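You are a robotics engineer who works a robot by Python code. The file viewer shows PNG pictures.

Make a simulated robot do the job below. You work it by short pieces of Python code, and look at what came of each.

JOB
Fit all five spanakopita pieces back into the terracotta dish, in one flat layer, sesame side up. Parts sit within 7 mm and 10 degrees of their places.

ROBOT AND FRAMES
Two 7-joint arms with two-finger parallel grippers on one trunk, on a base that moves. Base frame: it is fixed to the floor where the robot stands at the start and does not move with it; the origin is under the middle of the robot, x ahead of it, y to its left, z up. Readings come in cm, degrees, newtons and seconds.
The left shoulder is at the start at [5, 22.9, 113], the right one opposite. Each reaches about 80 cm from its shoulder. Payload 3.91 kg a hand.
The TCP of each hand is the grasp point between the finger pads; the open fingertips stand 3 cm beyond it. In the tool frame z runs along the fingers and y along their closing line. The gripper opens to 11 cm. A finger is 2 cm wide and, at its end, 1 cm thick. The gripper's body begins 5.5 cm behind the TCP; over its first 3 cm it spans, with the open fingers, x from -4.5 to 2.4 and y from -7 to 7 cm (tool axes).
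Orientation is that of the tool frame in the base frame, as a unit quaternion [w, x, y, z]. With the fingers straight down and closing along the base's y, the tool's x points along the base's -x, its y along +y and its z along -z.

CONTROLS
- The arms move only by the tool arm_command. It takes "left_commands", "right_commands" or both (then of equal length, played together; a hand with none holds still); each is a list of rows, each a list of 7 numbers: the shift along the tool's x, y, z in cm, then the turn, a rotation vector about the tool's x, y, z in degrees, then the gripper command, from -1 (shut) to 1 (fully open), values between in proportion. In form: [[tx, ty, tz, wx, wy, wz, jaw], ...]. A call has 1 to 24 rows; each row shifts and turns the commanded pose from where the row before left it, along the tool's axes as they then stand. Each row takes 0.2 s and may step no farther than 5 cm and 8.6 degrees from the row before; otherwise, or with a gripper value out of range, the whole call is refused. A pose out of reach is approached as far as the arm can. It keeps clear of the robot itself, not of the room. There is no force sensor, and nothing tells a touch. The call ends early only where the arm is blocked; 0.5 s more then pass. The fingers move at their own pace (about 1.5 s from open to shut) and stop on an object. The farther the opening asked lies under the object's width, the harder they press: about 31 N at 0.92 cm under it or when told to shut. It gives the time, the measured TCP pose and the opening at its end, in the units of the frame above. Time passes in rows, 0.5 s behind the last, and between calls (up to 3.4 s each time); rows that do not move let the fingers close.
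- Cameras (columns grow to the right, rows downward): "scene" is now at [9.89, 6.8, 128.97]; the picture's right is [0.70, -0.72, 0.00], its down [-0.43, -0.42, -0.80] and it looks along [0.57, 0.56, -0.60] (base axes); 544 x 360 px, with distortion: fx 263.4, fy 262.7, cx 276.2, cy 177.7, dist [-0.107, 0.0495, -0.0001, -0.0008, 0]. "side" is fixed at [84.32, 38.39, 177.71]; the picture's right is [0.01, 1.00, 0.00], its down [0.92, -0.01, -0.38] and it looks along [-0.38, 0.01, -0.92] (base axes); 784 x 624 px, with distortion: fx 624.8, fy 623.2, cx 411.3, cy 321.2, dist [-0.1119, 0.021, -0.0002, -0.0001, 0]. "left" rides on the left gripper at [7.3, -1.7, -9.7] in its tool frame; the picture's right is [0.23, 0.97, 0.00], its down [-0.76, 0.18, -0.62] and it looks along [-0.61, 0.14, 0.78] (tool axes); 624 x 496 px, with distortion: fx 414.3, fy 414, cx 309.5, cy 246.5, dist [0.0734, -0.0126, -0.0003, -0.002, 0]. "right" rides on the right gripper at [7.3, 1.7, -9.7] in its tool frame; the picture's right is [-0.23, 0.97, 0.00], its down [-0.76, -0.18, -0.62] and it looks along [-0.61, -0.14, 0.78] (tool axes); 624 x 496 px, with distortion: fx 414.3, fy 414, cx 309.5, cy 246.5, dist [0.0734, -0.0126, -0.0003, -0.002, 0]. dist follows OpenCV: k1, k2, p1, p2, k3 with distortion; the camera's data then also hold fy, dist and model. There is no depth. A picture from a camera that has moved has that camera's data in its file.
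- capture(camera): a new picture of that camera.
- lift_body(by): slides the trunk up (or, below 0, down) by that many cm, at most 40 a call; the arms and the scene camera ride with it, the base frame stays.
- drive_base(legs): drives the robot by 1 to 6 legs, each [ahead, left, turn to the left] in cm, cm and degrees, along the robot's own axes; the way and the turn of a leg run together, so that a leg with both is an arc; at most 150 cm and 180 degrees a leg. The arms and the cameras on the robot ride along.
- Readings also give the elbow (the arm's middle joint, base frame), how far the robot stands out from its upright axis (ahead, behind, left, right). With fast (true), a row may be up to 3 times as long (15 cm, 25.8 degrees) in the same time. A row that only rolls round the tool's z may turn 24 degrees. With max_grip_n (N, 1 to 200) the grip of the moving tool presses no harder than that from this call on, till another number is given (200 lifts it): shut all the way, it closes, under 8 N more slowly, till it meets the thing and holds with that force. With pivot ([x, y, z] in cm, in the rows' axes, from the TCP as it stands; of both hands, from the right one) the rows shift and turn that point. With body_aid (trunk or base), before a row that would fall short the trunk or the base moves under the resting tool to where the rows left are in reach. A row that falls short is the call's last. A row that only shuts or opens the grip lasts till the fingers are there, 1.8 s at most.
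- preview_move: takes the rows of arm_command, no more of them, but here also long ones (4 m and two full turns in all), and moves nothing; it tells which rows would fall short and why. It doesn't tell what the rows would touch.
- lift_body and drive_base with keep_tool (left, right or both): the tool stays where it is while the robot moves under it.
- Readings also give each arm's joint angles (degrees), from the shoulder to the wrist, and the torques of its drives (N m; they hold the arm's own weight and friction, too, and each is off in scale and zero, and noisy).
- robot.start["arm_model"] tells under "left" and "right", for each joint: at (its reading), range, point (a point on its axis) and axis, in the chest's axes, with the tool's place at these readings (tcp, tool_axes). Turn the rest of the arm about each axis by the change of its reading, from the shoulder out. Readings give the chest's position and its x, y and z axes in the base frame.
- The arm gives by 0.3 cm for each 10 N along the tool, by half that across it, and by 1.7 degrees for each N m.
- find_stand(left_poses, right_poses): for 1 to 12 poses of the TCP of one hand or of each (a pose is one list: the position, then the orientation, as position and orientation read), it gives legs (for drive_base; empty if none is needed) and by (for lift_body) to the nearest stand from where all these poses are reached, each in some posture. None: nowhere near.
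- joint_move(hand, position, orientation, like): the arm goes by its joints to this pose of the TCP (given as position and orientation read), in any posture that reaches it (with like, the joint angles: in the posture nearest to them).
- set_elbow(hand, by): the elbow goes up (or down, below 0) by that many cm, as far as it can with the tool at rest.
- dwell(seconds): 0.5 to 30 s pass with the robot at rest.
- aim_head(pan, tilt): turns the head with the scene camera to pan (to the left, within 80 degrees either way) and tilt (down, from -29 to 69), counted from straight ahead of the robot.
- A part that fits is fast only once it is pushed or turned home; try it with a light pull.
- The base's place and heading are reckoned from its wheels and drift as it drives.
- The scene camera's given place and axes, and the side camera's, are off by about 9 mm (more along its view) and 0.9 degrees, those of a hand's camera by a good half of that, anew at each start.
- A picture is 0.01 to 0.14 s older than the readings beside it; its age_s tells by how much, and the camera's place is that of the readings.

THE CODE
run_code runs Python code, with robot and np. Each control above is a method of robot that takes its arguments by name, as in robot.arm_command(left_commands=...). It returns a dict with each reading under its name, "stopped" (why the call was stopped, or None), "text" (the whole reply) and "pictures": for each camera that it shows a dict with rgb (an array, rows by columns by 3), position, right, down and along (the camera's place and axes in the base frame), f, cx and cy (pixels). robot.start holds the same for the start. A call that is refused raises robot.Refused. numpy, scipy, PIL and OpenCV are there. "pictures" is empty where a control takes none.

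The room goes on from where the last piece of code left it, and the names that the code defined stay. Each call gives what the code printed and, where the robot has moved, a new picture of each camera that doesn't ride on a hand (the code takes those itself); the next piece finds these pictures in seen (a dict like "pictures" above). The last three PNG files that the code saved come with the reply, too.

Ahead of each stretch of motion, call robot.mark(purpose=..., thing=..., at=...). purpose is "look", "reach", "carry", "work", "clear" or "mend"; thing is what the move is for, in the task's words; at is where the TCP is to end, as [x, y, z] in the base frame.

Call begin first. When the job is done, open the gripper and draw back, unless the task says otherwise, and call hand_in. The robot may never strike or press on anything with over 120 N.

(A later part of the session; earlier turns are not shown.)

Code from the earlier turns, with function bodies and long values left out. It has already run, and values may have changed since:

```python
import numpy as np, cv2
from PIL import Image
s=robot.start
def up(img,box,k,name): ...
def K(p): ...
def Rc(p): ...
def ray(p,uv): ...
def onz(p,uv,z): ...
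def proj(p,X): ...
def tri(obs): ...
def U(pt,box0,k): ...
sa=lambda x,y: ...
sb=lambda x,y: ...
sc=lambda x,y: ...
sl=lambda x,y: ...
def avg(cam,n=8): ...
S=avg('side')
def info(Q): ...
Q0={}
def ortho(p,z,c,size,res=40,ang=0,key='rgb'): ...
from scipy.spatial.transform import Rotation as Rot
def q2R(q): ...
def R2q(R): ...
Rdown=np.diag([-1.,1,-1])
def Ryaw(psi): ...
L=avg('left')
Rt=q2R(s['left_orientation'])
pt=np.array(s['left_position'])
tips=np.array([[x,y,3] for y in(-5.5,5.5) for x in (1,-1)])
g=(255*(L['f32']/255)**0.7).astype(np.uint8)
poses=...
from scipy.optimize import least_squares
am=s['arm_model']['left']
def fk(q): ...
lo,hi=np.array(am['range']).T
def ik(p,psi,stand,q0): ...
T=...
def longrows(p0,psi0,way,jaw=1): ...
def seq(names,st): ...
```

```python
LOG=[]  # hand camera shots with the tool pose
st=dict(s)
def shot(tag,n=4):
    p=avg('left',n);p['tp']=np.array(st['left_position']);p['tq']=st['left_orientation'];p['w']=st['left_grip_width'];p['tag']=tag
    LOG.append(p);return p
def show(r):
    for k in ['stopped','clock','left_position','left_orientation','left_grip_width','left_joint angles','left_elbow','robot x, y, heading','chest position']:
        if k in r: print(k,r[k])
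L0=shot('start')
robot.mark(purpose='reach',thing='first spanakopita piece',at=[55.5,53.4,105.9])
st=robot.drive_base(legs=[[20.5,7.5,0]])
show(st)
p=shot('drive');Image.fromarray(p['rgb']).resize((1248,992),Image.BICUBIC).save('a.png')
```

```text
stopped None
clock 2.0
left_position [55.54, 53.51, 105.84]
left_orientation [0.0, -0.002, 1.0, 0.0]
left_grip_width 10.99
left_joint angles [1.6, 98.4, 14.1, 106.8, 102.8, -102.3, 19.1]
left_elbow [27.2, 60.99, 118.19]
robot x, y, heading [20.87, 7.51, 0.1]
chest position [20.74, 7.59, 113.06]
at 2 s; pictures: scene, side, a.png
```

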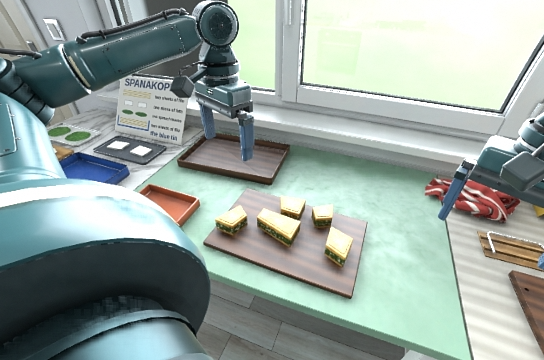

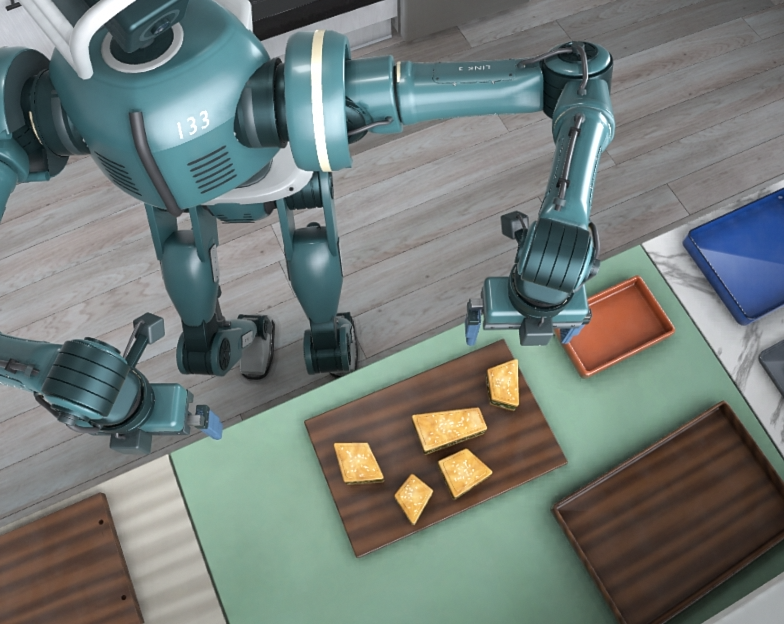

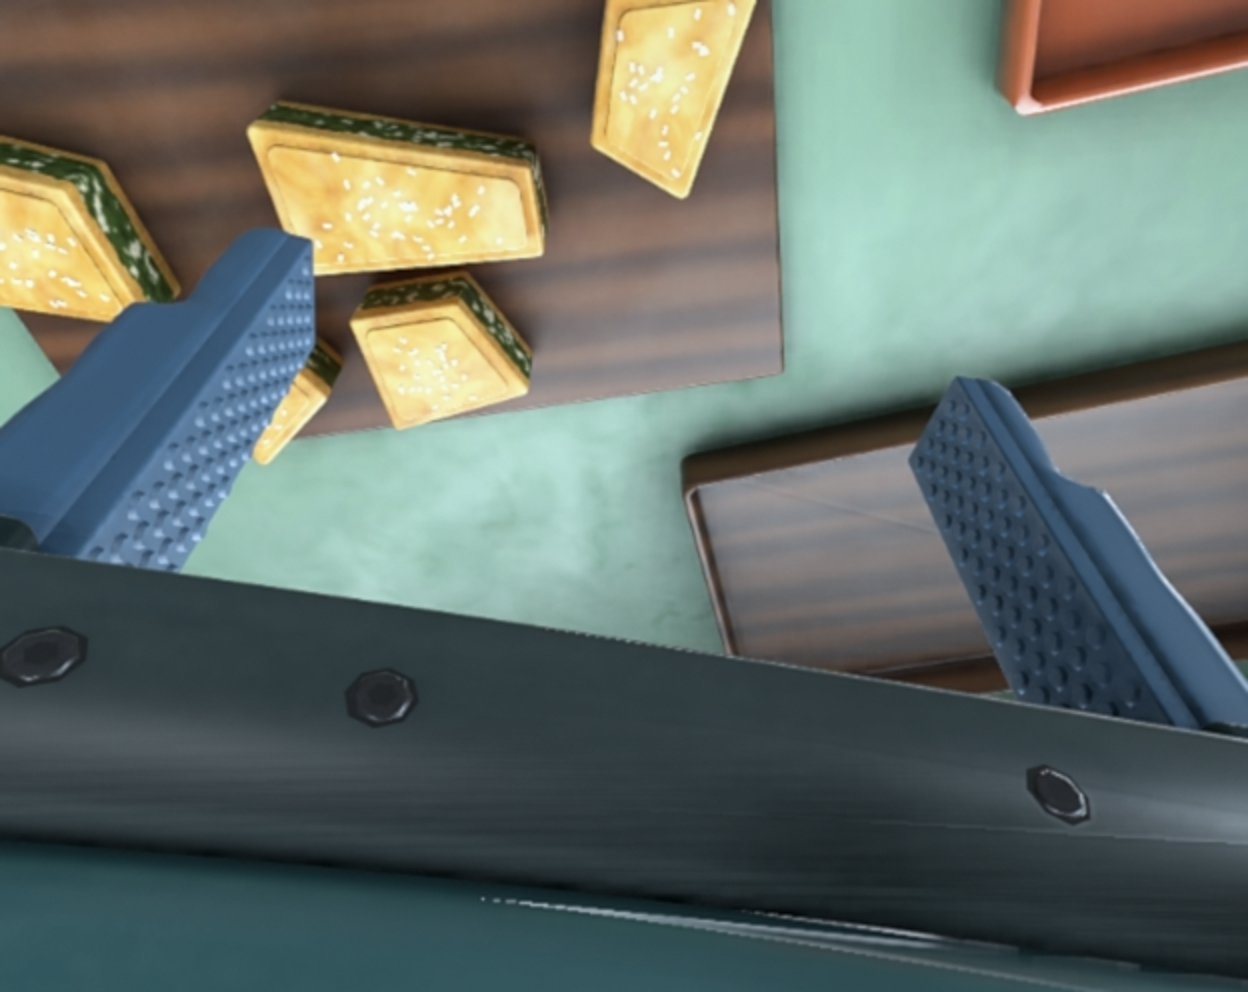

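```python
def camtool(p):
    Rt=q2R(p['tq']);return Rt.T@(p['position']-p['tp']),Rot.from_matrix(Rt.T@Rc(p)).as_rotvec(degrees=True)
for p in LOG: print(p['tag'],p['position'],*camtool(p))
def jaw(w): return float(np.clip(w/11*2-1,-1,1))
cmd={'p':np.array([55.55,53.5,105.88]),'psi':0.1,'w':11.0}
def mkrows(path):
    rows=[];p=cmd['p'].copy();psi=cmd['psi']
    for q,ps,w in path:
        d=Ryaw(psi).T@(np.array(q)-p)
        rows.append([float(x) for x in d]+[0.,0.,float(-(ps-psi)),jaw(w)]);p=np.array(q,float);psi=ps
    return rows
def run(path,**kw):
    global st
    rows=mkrows(path)
    st=robot.arm_command(left_commands=rows,**kw)
    cmd['p']=np.array(path[-1][0],float);cmd['psi']=path[-1][1];cmd['w']=path[-1][2]
    show(st);print('cmd',cmd)
    if st['stopped']: print(st['text'])
    return st
def ease(n):
    t=np.arange(1,n+1)/n; return 0.5*t+0.5*(0.5-0.5*np.cos(np.pi*t))
def line(q,psi=None,w=None,n=4):
    psi=cmd['psi'] if psi is None else psi; w=cmd['w'] if w is None else w
    return [(cmd['p']+(np.array(q)-cmd['p'])*t,cmd['psi']+(psi-cmd['psi'])*t,w) for t in ease(n)]
def big(p,name='a.png'): Image.fromarray(p['rgb']).resize((1248,992),Image.BICUBIC).save(name)
robot.mark(purpose='reach',thing='first spanakopita piece',at=[55.5,53.6,84.3])
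r=run(line([55.5,53.6,94.0],0.1,7.5,5))
print(r['pictures'].keys())
p=shot('A_hi');big(p);print(p['position'],*camtool(p))
```

```text
start [ 27.87  44.16 115.76] [ 7.12 -1.72 -9.84] [-32.47 -25.96  73.73]
drive [ 48.39  51.87 115.68] [ 7.16 -1.61 -9.84] [-32.43 -25.74  73.82]
stopped None
clock 3.4
left_position [55.46, 53.52, 93.88]
left_orientation [-0.001, -0.002, 1.0, 0.0]
left_grip_width 7.52
left_joint angles [-8.8, 81.1, 15.5, 111.3, 84.1, -99.4, 18.9]
left_elbow [26.75, 60.92, 107.98]
robot x, y, heading [20.27, 7.51, 0.0]
chest position [20.84, 7.5, 112.83]
cmd {'p': array([55.5, 53.6, 94. ]), 'psi': np.float64(0.1), 'w': 7.5}
dict_keys([])
[ 48.21  52.   103.62] [ 7.28 -1.49 -9.73] [-32.6  -25.72  73.78]
at 3 s; pictures: scene, side, a.png
```

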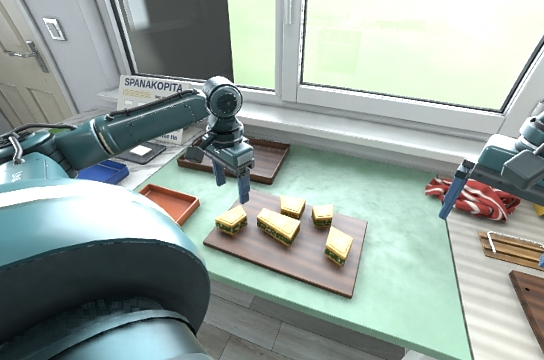

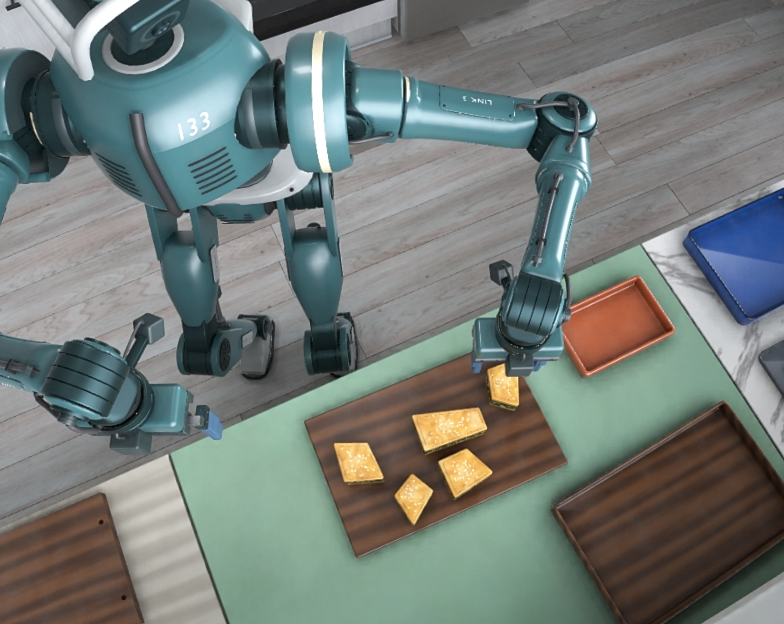

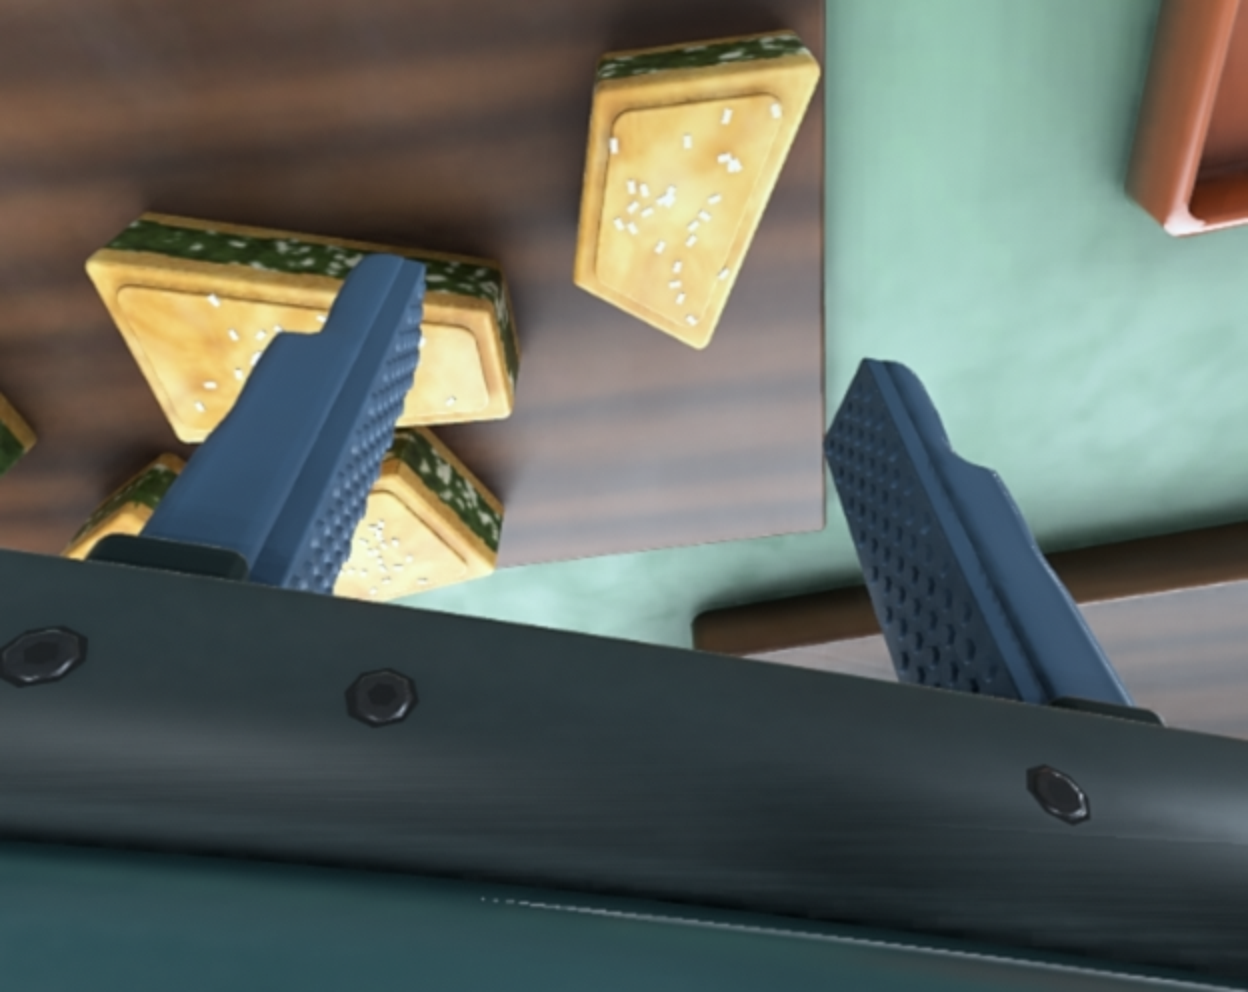

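```python
def gam(p,g=0.7): return (255*(np.clip(p['f32'],0,255)/255)**g).astype(np.uint8)
up(gam(LOG[2]),(60,110,250,310),5,'a.png'); up(gam(LOG[2]),(400,165,600,375),5,'b.png'); up(LOG[2]['rgb'],(270,5,430,185),6,'c.png')
```

```text
at 3 s; pictures: a.png, b.png, c.png
```

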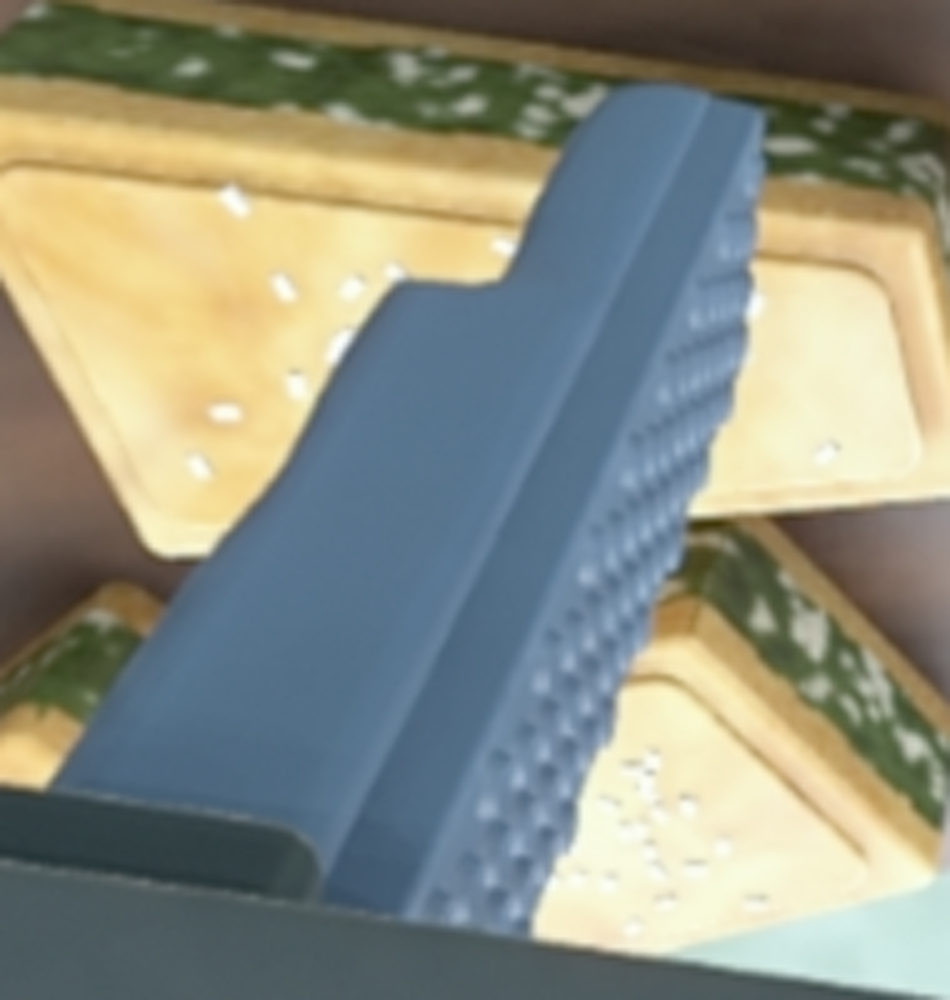

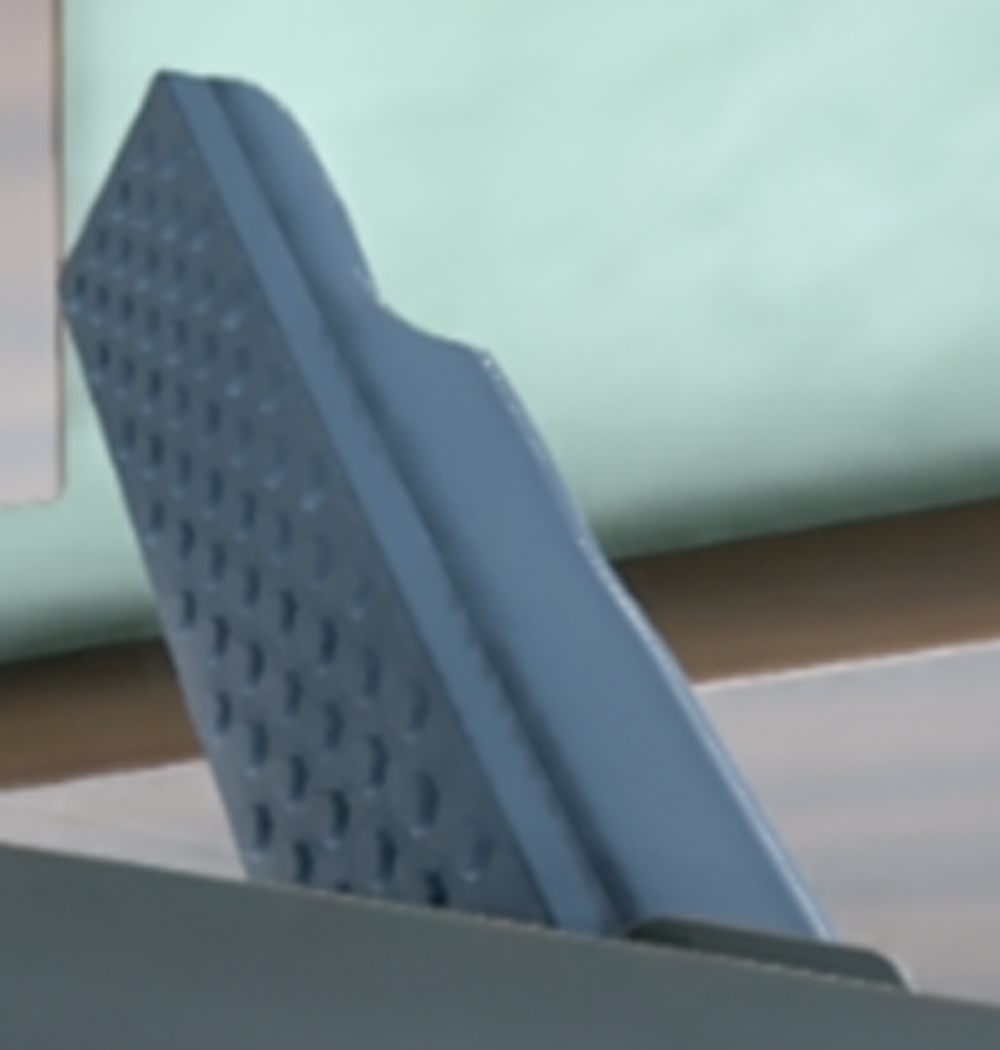

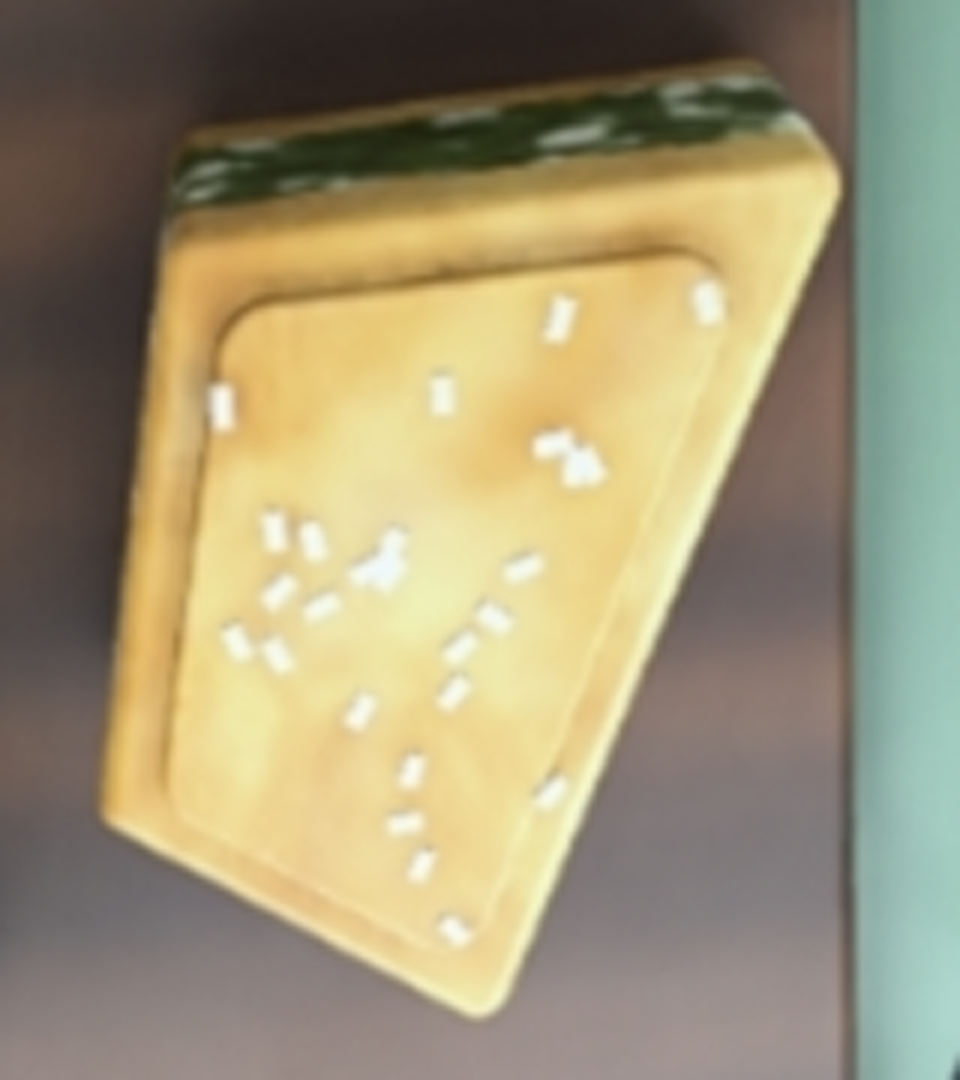

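```python
KL=K(LOG[0]);DL=np.array(LOG[0]['dist'],float)
c_nom=np.array([7.3,-1.7,-9.7])
Rn=np.stack([[0.2268,0.9739,0.0],[-0.7606,0.1771,-0.6236],[-0.6083,0.1416,0.7815]],1)
Rn=Rdown.T@Rc(LOG[0])
def pcam(Xc):
    x=Xc[:,0]/Xc[:,2];y=Xc[:,1]/Xc[:,2];r2=x*x+y*y;k1,k2,p1,p2,k3=DL;g=1+k1*r2+k2*r2*r2
    return np.c_[KL[0,0]*(x*g+2*p1*x*y+p2*(r2+2*x*x))+KL[0,2],KL[1,1]*(y*g+p1*(r2+2*y*y)+2*p2*x*y)+KL[1,2]]
def und(uv):
    n=cv2.undistortPointsIter(np.array(uv,float).reshape(-1,1,2),KL,DL,None,None,(3,100,1e-10)).reshape(-1,2);return np.c_[n,np.ones(len(n))]
FP=[(1,-5.5,(156.4,119.6)),(-1,-5.5,(156.8,172.7)),(1,5.5,(478.1,188.1)),(-1,5.5,(453.6,229.6)),(1,-3.76,(212.8,131.2)),(1,3.76,(431.8,178.4)),(-1,3.76,(411.4,221.0))]
FL=[(1,-3.76,(141.2,292.6)),(1,3.76,(510.2,349)),(-1,3.76,(448.8,339.6)),(1,-5.5,U((178,958),(60,100),8)),(1,5.5,U((818,958),(440,170),8)),(-1,5.5,U((330,958),(440,170),8))]
def linedist(uvn,A,B):
    n=np.cross(A,B);return 414*(uvn@n)/np.hypot(n[0],n[1])
def fing_res(c,R,a,dw):
    X=np.array([[sx*a,y+np.sign(y)*dw,3] for sx,y,_ in FP]);r=(pcam((X-c)@R)-np.array([u for *_,u in FP])).ravel()
    r2=[linedist(FLn[i],(np.array([sx*a,y+np.sign(y)*dw,3])-c)@R,(np.array([sx*a,y+np.sign(y)*dw,-3])-c)@R) for i,(sx,y,u) in enumerate(FL)]
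    return np.r_[r,r2]
FLn=und([u for *_,u in FL])
def f(x):
    c=c_nom+x[:3];R=Rot.from_rotvec(x[3:6],degrees=True).as_matrix()@Rn
    return np.r_[fing_res(c,R,x[6],x[7])/0.4,x[:3]/0.35,x[3:6]/0.35,(x[6]-1)/.05,x[7]/0.03]
r=least_squares(f,np.r_[np.zeros(6),1,0]);print(r.x,r.fun*0.4);print(np.sqrt(np.diag(np.linalg.inv(r.jac.T@r.jac))))
CAL={'c':c_nom+r.x[:3],'R':Rot.from_rotvec(r.x[3:6],degrees=True).as_matrix()@Rn}
def toolpose(p):
    Rt=Rc(p)@Rn.T; return (p['tp']+p['position']-Rt@np.array([7.2,-1.65,-9.8]))/2,Rt
def calcam(p):
    t,Rt=p.get('pose') or toolpose(p);R=Rt@CAL['R'];q=dict(p);q.update(position=t+Rt@CAL['c'],right=R[:,0],down=R[:,1],along=R[:,2]);return q
c0,c1,c2=[calcam(p) for p in LOG[:3]]
for k,o in {'Atip':[(c0,sl(714,582)),(c1,sl(684,199)),(c2,sl(703,350))],'A4':[(c0,sl(652,555)),(c1,sl(592,146)),(c2,sl(574,282))],
 'B1':[(c0,sl(417,552)),(c1,sl(247,128)),(c2,sl(85,263))],'B3':[(c0,sl(613,610)),(c1,sl(544,255)),(c2,sl(512,417))],'boardFL':[(c0,sl(786,650)),(c1,sl(783,372)),(c2,sl(825,528))]}.items():
    print(k,tri(o),tri(o[1:]))
```

```text
[-0.21 -0.24 -0.11  0.08 -0.32  0.2   0.96  0.01] [-0.13 -0.4   0.19 -0.36  0.08 -0.68  0.46  0.47 -0.01  0.53 -0.32 -0.39 -0.63  0.86 -0.03  0.05  0.54  0.07 -0.61  0.3  -0.24 -0.27 -0.13  0.09 -0.37  0.22
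 -0.34  0.16]
[0.03 0.02 0.04 0.06 0.1  0.07 0.01 0.02]
Atip (array([59.42, 56.62, 82.12]), [0.13, 0.06, 0.08]) (array([59.34, 56.66, 82.28]), [0.01, 0.01])
A4 (array([58.32, 52.63, 81.96]), [0.06, 0.05, 0.03]) (array([58.38, 52.66, 81.74]), [0.02, 0.02])
B1 (array([60.8 , 39.94, 82.12]), [0.06, 0.04, 0.03]) (array([60.76, 40.  , 82.18]), [0.01, 0.01])
B3 (array([63.09, 51.55, 81.97]), [0.13, 0.08, 0.07]) (array([62.89, 51.61, 82.29]), [0.01, 0.01])
boardFL (array([67.81, 64.51, 78.61]), [0.11, 0.04, 0.08]) (array([67.77, 64.55, 78.66]), [0.02, 0.02])
at 3 s; pictures: none, as the robot has not moved
```

```python
QA=onz(c2,[U(x,(270,5),6) for x in [(852,165),(168,250),(100,818),(495,1030)]],82.1)[:,:2]
print(QA,info(QA))
def centroid(Q):
    x,y=Q.T;x1,y1=np.roll(x,-1),np.roll(y,-1);c=x*y1-x1*y
    return np.array([((x+x1)*c).sum(),((y+y1)*c).sum()])/(3*c.sum())
def grasp(Q,i,j,psi_near,shift=0.4):
    e=np.roll(Q,-1,0)-Q;e=e/np.linalg.norm(e,axis=1,keepdims=True)
    d=e[i]-e[j];d/=np.linalg.norm(d);n=np.array([-d[1],d[0]]);G=centroid(Q)
    def hit(k,P): 
        t=np.linalg.solve(np.c_[n,-e[k]],Q[k]-P);return t
    wid=lambda P:abs(hit(i,P)[0]-hit(j,P)[0])
    sg=np.sign(wid(G-d)-wid(G+d))
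    P=G+sg*d*shift;ti,tj=hit(i,P),hit(j,P);P2=P+n*(ti[0]+tj[0])/2
    psi=np.degrees(np.arctan2(d[1],d[0]));psi+=180*np.round((psi_near-psi)/180)
    print('grasp',P2,'psi',round(psi,1),'width',round(wid(P),2),'max',round(max(wid(P+d),wid(P-d)),2),'along edges',ti[1].round(2),tj[1].round(2),'of',info(Q)[0][[i,j]],'G',G)
    return P2,psi,max(wid(P+d),wid(P-d))
gA=grasp(QA,1,3,0)
print('dish fr',tri([(c1,sl(1024,108)),(c2,sl(1177,227))]))
up(LOG[1]['rgb'],(485,0,624,75),8,'a.png');up(LOG[2]['rgb'],(545,0,624,135),8,'b.png');up(LOG[0]['rgb'],(460,120,624,265),6,'c.png')
```

```text
[[51.7  57.27]
 [53.46 52.23]
 [58.24 52.6 ]
 [59.51 56.78]] (array([5.34, 4.79, 4.37, 7.83]), array([ 67.12, 104.8 , 111.43,  76.65]), array([-70.7 ,   4.51,  73.08, 176.43]), np.float64(28.99729946637217))
grasp [56.02 54.71] psi 0.5 width 4.57 max 4.71 along edges 2.59 3.51 of [4.79 7.83] G [55.62 54.9 ]
dish fr (array([53.75, 68.93, 80.29]), [0.0, 0.0])
at 3 s; pictures: a.png, b.png, c.png
```

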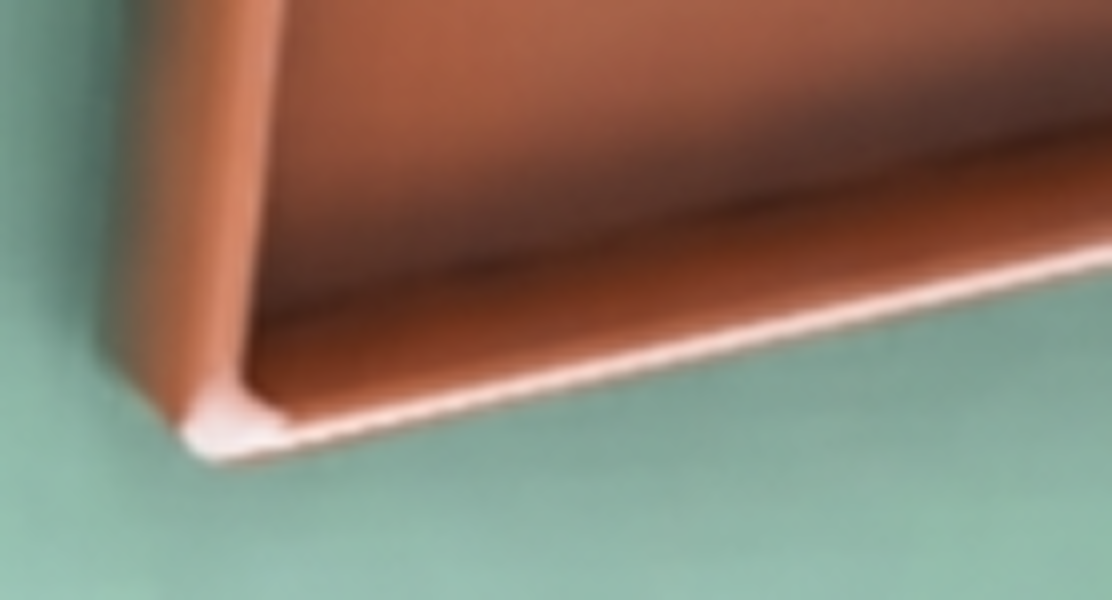

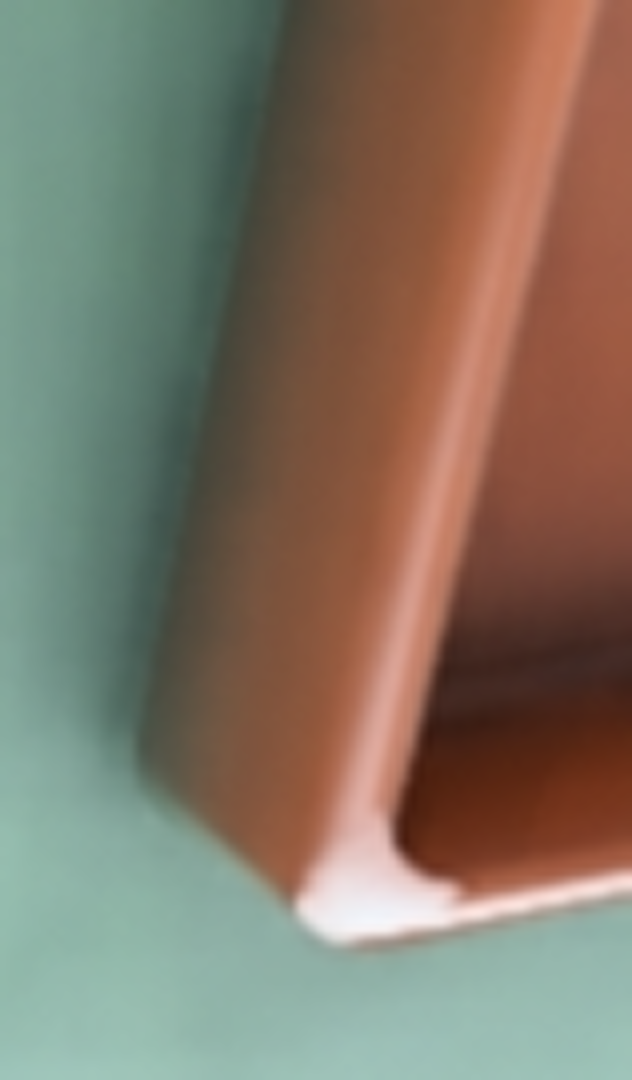

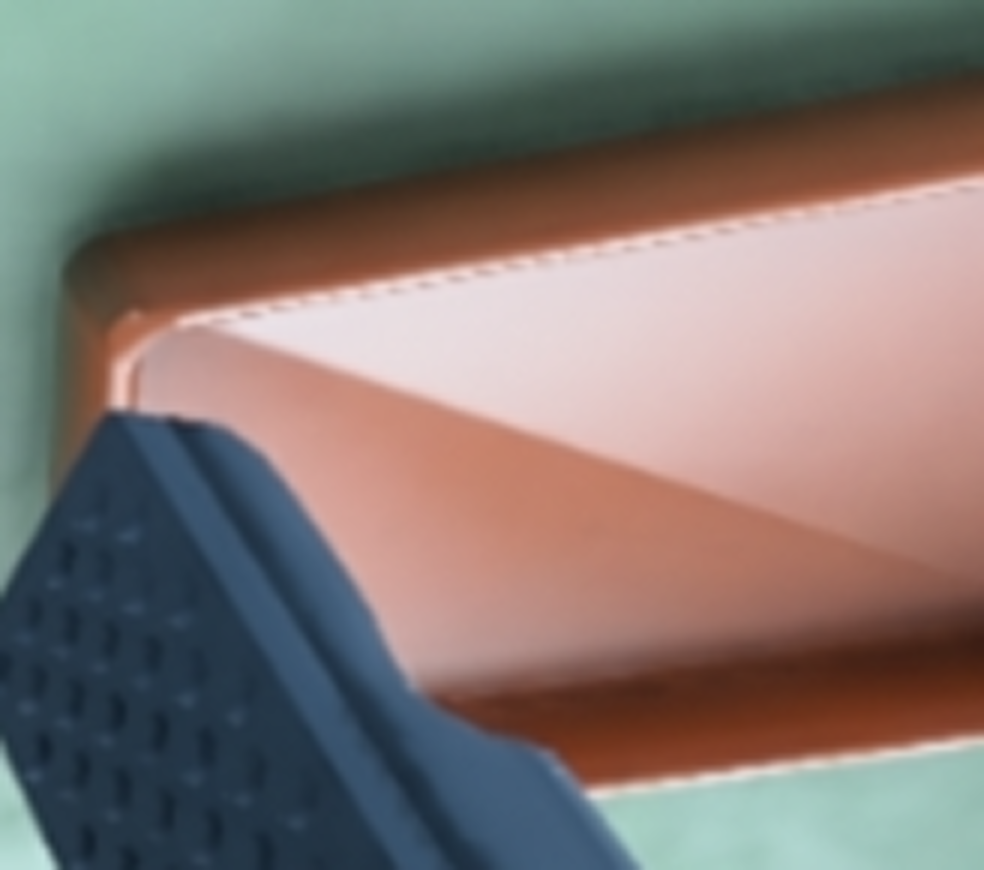

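```python
a1=lambda x,y:U((x,y),(485,0),8);a2=lambda x,y:U((x,y),(545,0),8);a0=lambda x,y:U((x,y),(460,120),6)
print('bottom',tri([(c1,a1(98,348)),(c2,a2(138,772))]))
print('top',tri([(c1,a1(180,430)),(c2,a2(296,910))]))
print('inner',tri([(c1,a1(250,392)),(c2,a2(405,862))]))
ev=np.array([np.cos(np.radians(24.5)),np.sin(np.radians(24.5))]);es=np.array([-ev[1],ev[0]])
for z in (77.3,77.6,77.9,78.2,80.3,80.6):
    print(z,'far floor',[(onz(c,u,z)[0,:2]@ev).round(2) for c,u in[(c2,a2(560,697)),(c1,a1(700,225)),(c0,a0(700,668))]],'far outer',[(onz(c,u,z)[0,:2]@ev).round(2) for c,u in[(c2,a2(560,915)),(c1,a1(700,362)),(c0,a0(700,785))]],
     'side inner',[(onz(c,u,z)[0,:2]@es).round(2) for c,u in[(c2,a2(487,500)),(c1,a1(265,200)),(c0,a0(140,390))]],'side bottom',[(onz(c,u,z)[0,:2]@es).round(2) for c,u in[(c2,a2(190,500)),(c1,a1(112,200)),(c0,a0(55,400))]])
```

```text
bottom (array([53.62, 68.39, 78.1 ]), [0.02, 0.02])
top (array([53.79, 68.51, 80.39]), [0.01, 0.01])
inner (array([53.33, 68.94, 80.48]), [0.0, 0.0])
77.3 far floor [np.float64(77.63), np.float64(77.54), np.float64(77.74)] far outer [np.float64(79.43), np.float64(78.88), np.float64(80.75)] side inner [np.float64(42.43), np.float64(41.79), np.float64(41.56)] side bottom [np.float64(40.37), np.float64(40.29), np.float64(40.13)]
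77.6 far floor [np.float64(77.49), np.float64(77.45), np.float64(77.48)] far outer [np.float64(79.27), np.float64(78.78), np.float64(80.47)] side inner [np.float64(42.25), np.float64(41.67), np.float64(41.45)] side bottom [np.float64(40.22), np.float64(40.19), np.float64(40.04)]
77.9 far floor [np.float64(77.35), np.float64(77.35), np.float64(77.21)] far outer [np.float64(79.11), np.float64(78.67), np.float64(80.18)] side inner [np.float64(42.07), np.float64(41.55), np.float64(41.35)] side bottom [np.float64(40.06), np.float64(40.08), np.float64(39.95)]
78.2 far floor [np.float64(77.22), np.float64(77.26), np.float64(76.95)] far outer [np.float64(78.95), np.float64(78.57), np.float64(79.89)] side inner [np.float64(41.9), np.float64(41.43), np.float64(41.25)] side bottom [np.float64(39.91), np.float64(39.98), np.float64(39.86)]
80.3 far floor [np.float64(76.24), np.float64(76.6), np.float64(75.08)] far outer [np.float64(77.84), np.float64(77.84), np.float64(77.86)] side inner [np.float64(40.66), np.float64(40.61), np.float64(40.53)] side bottom [np.float64(38.84), np.float64(39.24), np.float64(39.21)]
80.6 far floor [np.float64(76.1), np.float64(76.51), np.float64(74.82)] far outer [np.float64(77.68), np.float64(77.73), np.float64(77.57)] side inner [np.float64(40.48), np.float64(40.5), np.float64(40.42)] side bottom [np.float64(38.69), np.float64(39.13), np.float64(39.12)]
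at 3 s; pictures: none, as the robot has not moved
```

```python
r=run(line([56.05,54.75,86.3],0.5,6.2,4))
p=shot('A_lo');big(p);print(p['position'],*camtool(p))
```

```text
stopped None
clock 4.7
left_position [56.03, 54.45, 86.4]
left_orientation [-0.001, -0.005, 1.0, 0.001]
left_grip_width 6.21
left_joint angles [-6.7, 77.5, 2.2, 106.8, 76.9, -89.3, 16.4]
left_elbow [26.62, 60.98, 106.27]
robot x, y, heading [20.27, 7.51, 0.0]
chest position [20.8, 7.47, 113.15]
cmd {'p': array([56.05, 54.75, 86.3 ]), 'psi': np.float64(0.5), 'w': 6.2}
[48.87 52.79 96.25] [ 7.2  -1.57 -9.84] [-32.42 -25.71  73.61]
at 5 s; pictures: scene, side, a.png
```

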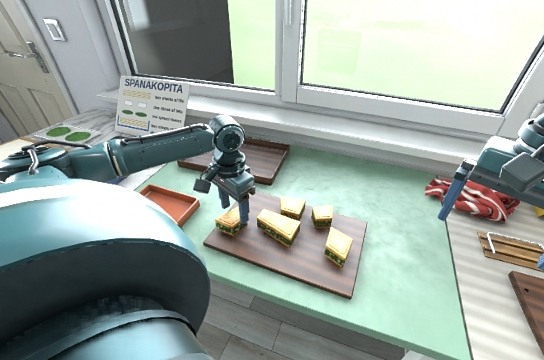

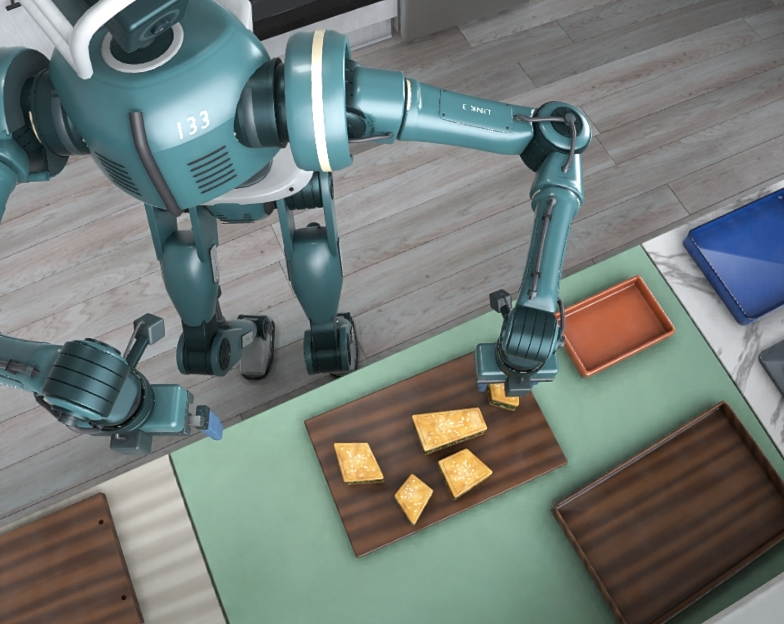

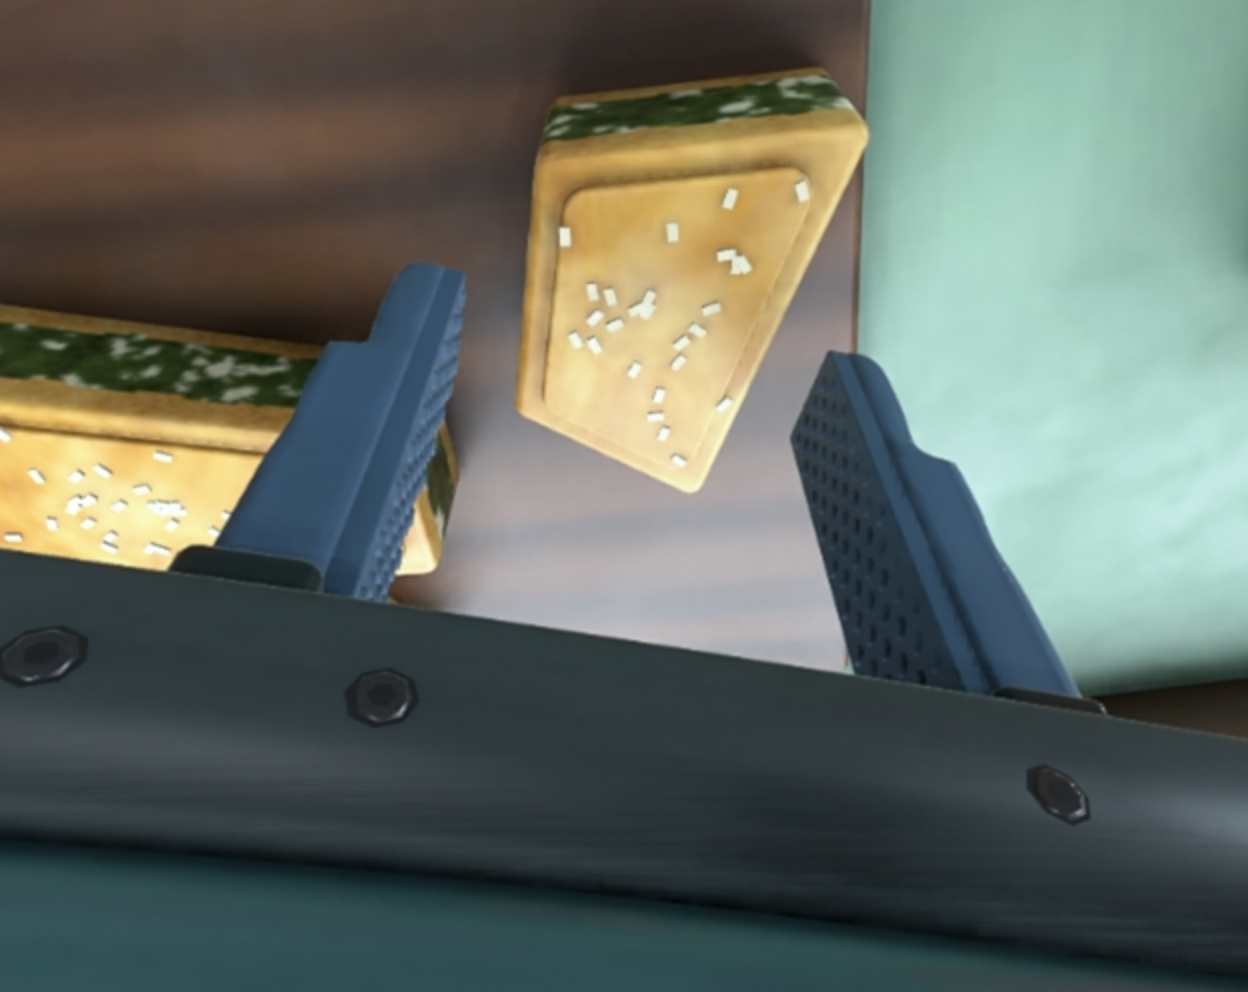

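```python
from scipy import ndimage as ndi
def seeds(p,poly=None,thr=28):
    im=p['f32'];B=im[...,2]
    k=cv2.getStructuringElement(cv2.MORPH_ELLIPSE,(15,15))
    th=B-cv2.morphologyEx(cv2.GaussianBlur(B,(0,0),0.8),cv2.MORPH_OPEN,k)
    m=(th>thr*1.5)&(im[...,0]>190)&(B>165)
    if poly is not None:
        mk=np.zeros(B.shape,np.uint8);cv2.fillPoly(mk,[np.round(poly).astype(np.int32)],1);m&=mk>0
    lab,n=ndi.label(m);out=[]
    for i in range(1,n+1):
        mm=lab==i
        if mm.sum()<3: continue
        w=np.clip(th-thr,0,None)*mm;yy,xx=np.nonzero(mm);ww=w[yy,xx]
        out.append([(xx*ww).sum()/ww.sum(),(yy*ww).sum()/ww.sum(),mm.sum()])
    return np.array(out).reshape(-1,3)
def Z(Q,z): return np.c_[Q,np.full(len(Q),z)]
def shrink(Q,d):
    e=np.roll(Q,-1,0)-Q;e/=np.linalg.norm(e,axis=1,keepdims=True);n=np.c_[-e[:,1],e[:,0]]
    d=np.broadcast_to(d,(len(Q),))
    return np.array([np.linalg.solve(np.array([n[i-1],n[i]]),[n[i-1]@Q[i]+d[i-1],n[i]@Q[i]+d[i]]) for i in range(len(Q))])
SD={}
for i in (1,2,3):
    c=calcam(LOG[i]);sd=seeds(LOG[i],proj(c,Z(shrink(QA,0.2),82.2)));SD[i]=sd
    print(i,len(sd));print(np.c_[onz(c,sd[:,:2],82.25)[:,:2],sd[:,2]].T)
```

```text
1 25
[[52.8  53.17 53.91 54.42 54.16 55.28 55.28 55.33 54.76 55.09 55.76 55.8  55.56 56.26 55.86 56.3  56.26 56.6  57.04 56.95 57.54 57.25 57.9  58.45 59.22]
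 [56.45 55.35 54.6  52.89 55.78 53.52 53.86 54.49 56.86 55.66 53.67 54.08 55.55 53.42 55.35 53.8  55.39 54.64 55.22 56.54 55.28 56.71 55.54 56.03 56.5 ]
 [16.   16.   16.   12.   35.    7.    8.   24.   12.    9.    7.   10.    4.   10.    6.   10.    8.   10.   10.   21.   13.    3.   10.   15.    4.  ]]
2 23
[[52.82 53.2  53.96 54.46 54.19 55.33 55.32 54.75 55.38 55.13 55.8  55.84 55.6  56.31 55.91 56.34 56.32 56.66 57.09 57.01 57.59 57.95 58.51]
 [56.48 55.38 54.63 52.89 55.8  53.54 53.88 56.87 54.51 55.69 53.7  54.08 55.57 53.45 55.36 53.81 55.41 54.66 55.25 56.54 55.31 55.58 56.06]
 [28.   28.   24.   27.   65.   20.   18.   13.   41.   14.   17.   14.   14.   20.   10.   17.   14.   17.   16.   16.   14.   13.   14.  ]]
3 22
[[ 52.92  53.31  54.08  54.59  54.32  55.46  55.48  55.52  55.28  55.96  56.01  55.75  56.48  56.08  56.51  56.49  56.85  57.3   57.18  57.79  58.15  58.74]
 [ 56.51  55.38  54.61  52.82  55.81  53.5   53.83  54.48  55.69  53.66  54.05  55.57  53.4   55.35  53.77  55.41  54.63  55.25  56.58  55.32  55.58  56.08]
 [ 50.    42.    42.    45.   107.    37.    37.    89.    33.    38.    28.    31.    32.    29.    34.    25.    28.    27.    28.    25.    21.    19.  ]]
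at 5 s; pictures: none, as the robot has not moved
```

```python
QW={k:v+np.array([0.05,1.15]) for k,v in Q0.items()};QW['A']=QA
def fingermask(p):
    im=p['f32'];m=((im[...,2]>im[...,0]+12)&(im[...,0]<150)).astype(np.uint8);return cv2.dilate(m,np.ones((9,9),np.uint8))>0
def piece_seeds(p,c,Q,z):
    sd=seeds(p,proj(c,Z(shrink(Q,0.25),z)))
    if len(sd)==0: return sd
    fm=fingermask(p);ok=[(not fm[int(v),int(u)]) and 4<u<619 and 4<v<491 for u,v,_ in sd]
    return sd[np.array(ok)]
def match(Xa,Xb,tol=0.12,rng=0.8):
    # shift + similarity matching of 2D sets, a->b
    best=(0,None)
    for a in Xa:
        for b in Xb:
            d=b-a
            if np.linalg.norm(d)>rng: continue
            D=np.linalg.norm((Xa+d)[:,None]-Xb[None],axis=2).min(1);sc=np.exp(-(D/0.12)**2).sum()
            if sc>best[0]: best=(sc,d)
    if best[1] is None: return []
    Y=Xa+best[1]
    for it in range(4):
        D=np.linalg.norm(Y[:,None]-Xb[None],axis=2);j=D.argmin(1);ok=(D.min(1)<(0.2 if it<2 else tol))&(D.argmin(0)[j]==np.arange(len(Y)))
        if ok.sum()<3: return []
        za=Xa[ok]@[1,1j];zb=Xb[j[ok]]@[1,1j];A=np.c_[za,np.ones(len(za))];co=np.linalg.lstsq(A,zb,rcond=None)[0];y=(Xa@[1,1j])*co[0]+co[1];Y=np.c_[y.real,y.imag]
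    return [(i,j[i]) for i in np.nonzero(ok)[0]]
TR=[]  # tracks: dict(piece, X, obs{shot:uv})
def addtracks(i,keys,z=82.35):
    p=LOG[i];c=calcam(p)
    for k in keys:
        sd=piece_seeds(p,c,QW[k],z)
        if len(sd)<3: continue
        X=onz(c,sd[:,:2],z);old=[t for t in TR if t['k']==k];used=set()
        if old:
            for a,b in match(X[:,:2],np.array([t['X'][:2] for t in old])):
                old[b]['obs'][i]=sd[a,:2];used.add(a)
        for a in range(len(sd)):
            if a not in used and (not old or len(used)>=3): TR.append({'k':k,'X':X[a],'obs':{i:sd[a,:2]}})
        print(i,k,len(sd),len(used))
for i in (1,2,3): addtracks(i,'ABCE' if i==1 else 'ABC')
def BA(shots,extra=[],verbose=True):
    tr=[t for t in TR if len([i for i in t['obs'] if i in shots])>=2]
    ns=len(shots);base={i:toolpose(LOG[i]) for i in shots}
    ob=[(shots.index(i),n,uv) for n,t in enumerate(tr) for i,uv in t['obs'].items() if i in shots]
    si=np.array([o[0] for o in ob]);ti=np.array([o[1] for o in ob]);uv=np.array([o[2] for o in ob])
    eo=[(shots.index(i),n,u) for n,e in enumerate(extra) for i,u in e['obs'].items()]
    def un(x):
        c=c_nom+x[:3];R=Rot.from_rotvec(x[3:6],degrees=True).as_matrix()@Rn
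        d=x[9:9+6*ns].reshape(ns,6)
        ts=np.array([base[i][0] for i in shots])+d[:,:3];Rs=Rot.from_rotvec(d[:,3:],degrees=True).as_matrix()@np.array([base[i][1] for i in shots])
        o=9+6*ns;X=Z(x[o:o+2*len(tr)].reshape(-1,2),x[8]);E=x[o+2*len(tr):].reshape(-1,3)
        return c,R,d,ts,Rs,X,E
    def f(x):
        c,R,d,ts,Rs,X,E=un(x)
        Xc=(np.einsum('ni,nij->nj',X[ti]-ts[si],Rs[si])-c)@R
        r=((pcam(Xc)-uv)/0.3).ravel();r=np.sign(r)*np.sqrt(2*2*(np.sqrt(1+r*r/2)-1))
        re=[((pcam((((E[n]-ts[j])@Rs[j]-c)@R)[None])[0]-u)/0.6) for j,n,u in eo]
        sg=np.array([[.3,.3,.1,.1,.1,.2] if i==0 else [.1,.1,.1,.08,.08,.08] for i in shots])
        return np.r_[r,np.ravel(re),(d/sg).ravel(),fing_res(c,R,x[6],x[7])/0.5,x[:3]/0.35,x[3:6]/0.35,(x[6]-1)/.05,x[7]/0.03]
    x0=np.r_[CAL['c']-c_nom,Rot.from_matrix(CAL['R']@Rn.T).as_rotvec(degrees=True),0.96,0,82.3,np.zeros(6*ns),np.ravel([t['X'][:2] for t in tr]),np.ravel([e['X'] for e in extra])]
    r=least_squares(f,x0);c,R,d,ts,Rs,X,E=un(r.x);sd=np.sqrt(np.diag(np.linalg.inv(r.jac.T@r.jac)))
    print('cal',r.x[:9],'sd',sd[:9],'rms',np.sqrt(np.mean(r.fun[:2*len(ob)]**2))*0.3,len(ob))
    for j,i in enumerate(shots):
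        print(i,LOG[i]['tag'],ts[j],d[j]);LOG[i]['pose']=(ts[j],Rs[j])
    for t,xx in zip(tr,X): t['X']=xx
    for e,xx in zip(extra,E): e['X']=xx;print(e['n'],xx)
    CAL['c']=c;CAL['R']=R;CAL['zs']=r.x[8]
EX=[{'n':'boardFL','X':np.array([67.8,64.5,78.6]),'obs':{0:sl(786,650),1:sl(783,372),2:sl(825,528)}},
{'n':'B1','X':np.array([60.8,39.9,82.1]),'obs':{0:sl(417,552),1:sl(247,128),2:sl(85,263)}},
{'n':'Atip','X':np.array([59.4,56.6,82.1]),'obs':{0:sl(714,582),1:sl(683,198),2:sl(702,349),3:sl(694,492)}},
{'n':'B3','X':np.array([63,51.5,82.1]),'obs':{0:sl(612,610),1:sl(543,254),2:sl(511,416),3:sl(435,571)}},
{'n':'dish','X':np.array([53.8,68.5,80.4]),'obs':{1:a1(180,430),2:a2(296,910)}}]
BA([0,1,2,3],EX)
```

```text
1 A 23 0
1 B 29 0
1 C 8 0
1 E 15 0
2 A 23 23
2 B 9 6
3 A 22 22
3 B 16 13
cal [-0.21 -0.24 -0.11  0.08 -0.34  0.19  0.96  0.01 82.8 ] sd [0.04 0.02 0.05 0.06 0.11 0.08 0.01 0.02 0.17] rms 0.09304350161902694 102
0 start [ 35.12  46.03 105.96] [ 0.1   0.18  0.02  0.   -0.02  0.04]
1 drive [ 55.56  53.52 105.82] [ 0.01 -0.02 -0.04  0.   -0.    0.03]
2 A_hi [55.42 53.59 93.93] [-0.   -0.03  0.09 -0.01  0.01 -0.03]
3 A_lo [56.01 54.53 86.34] [-0.01  0.02 -0.07  0.   -0.   -0.01]
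boardFL [67.63 64.44 78.92]
B1 [60.61 40.12 82.54]
Atip [59.25 56.57 82.45]
B3 [62.75 51.52 82.54]
dish [53.75 68.34 80.66]
at 5 s; pictures: none, as the robot has not moved
```

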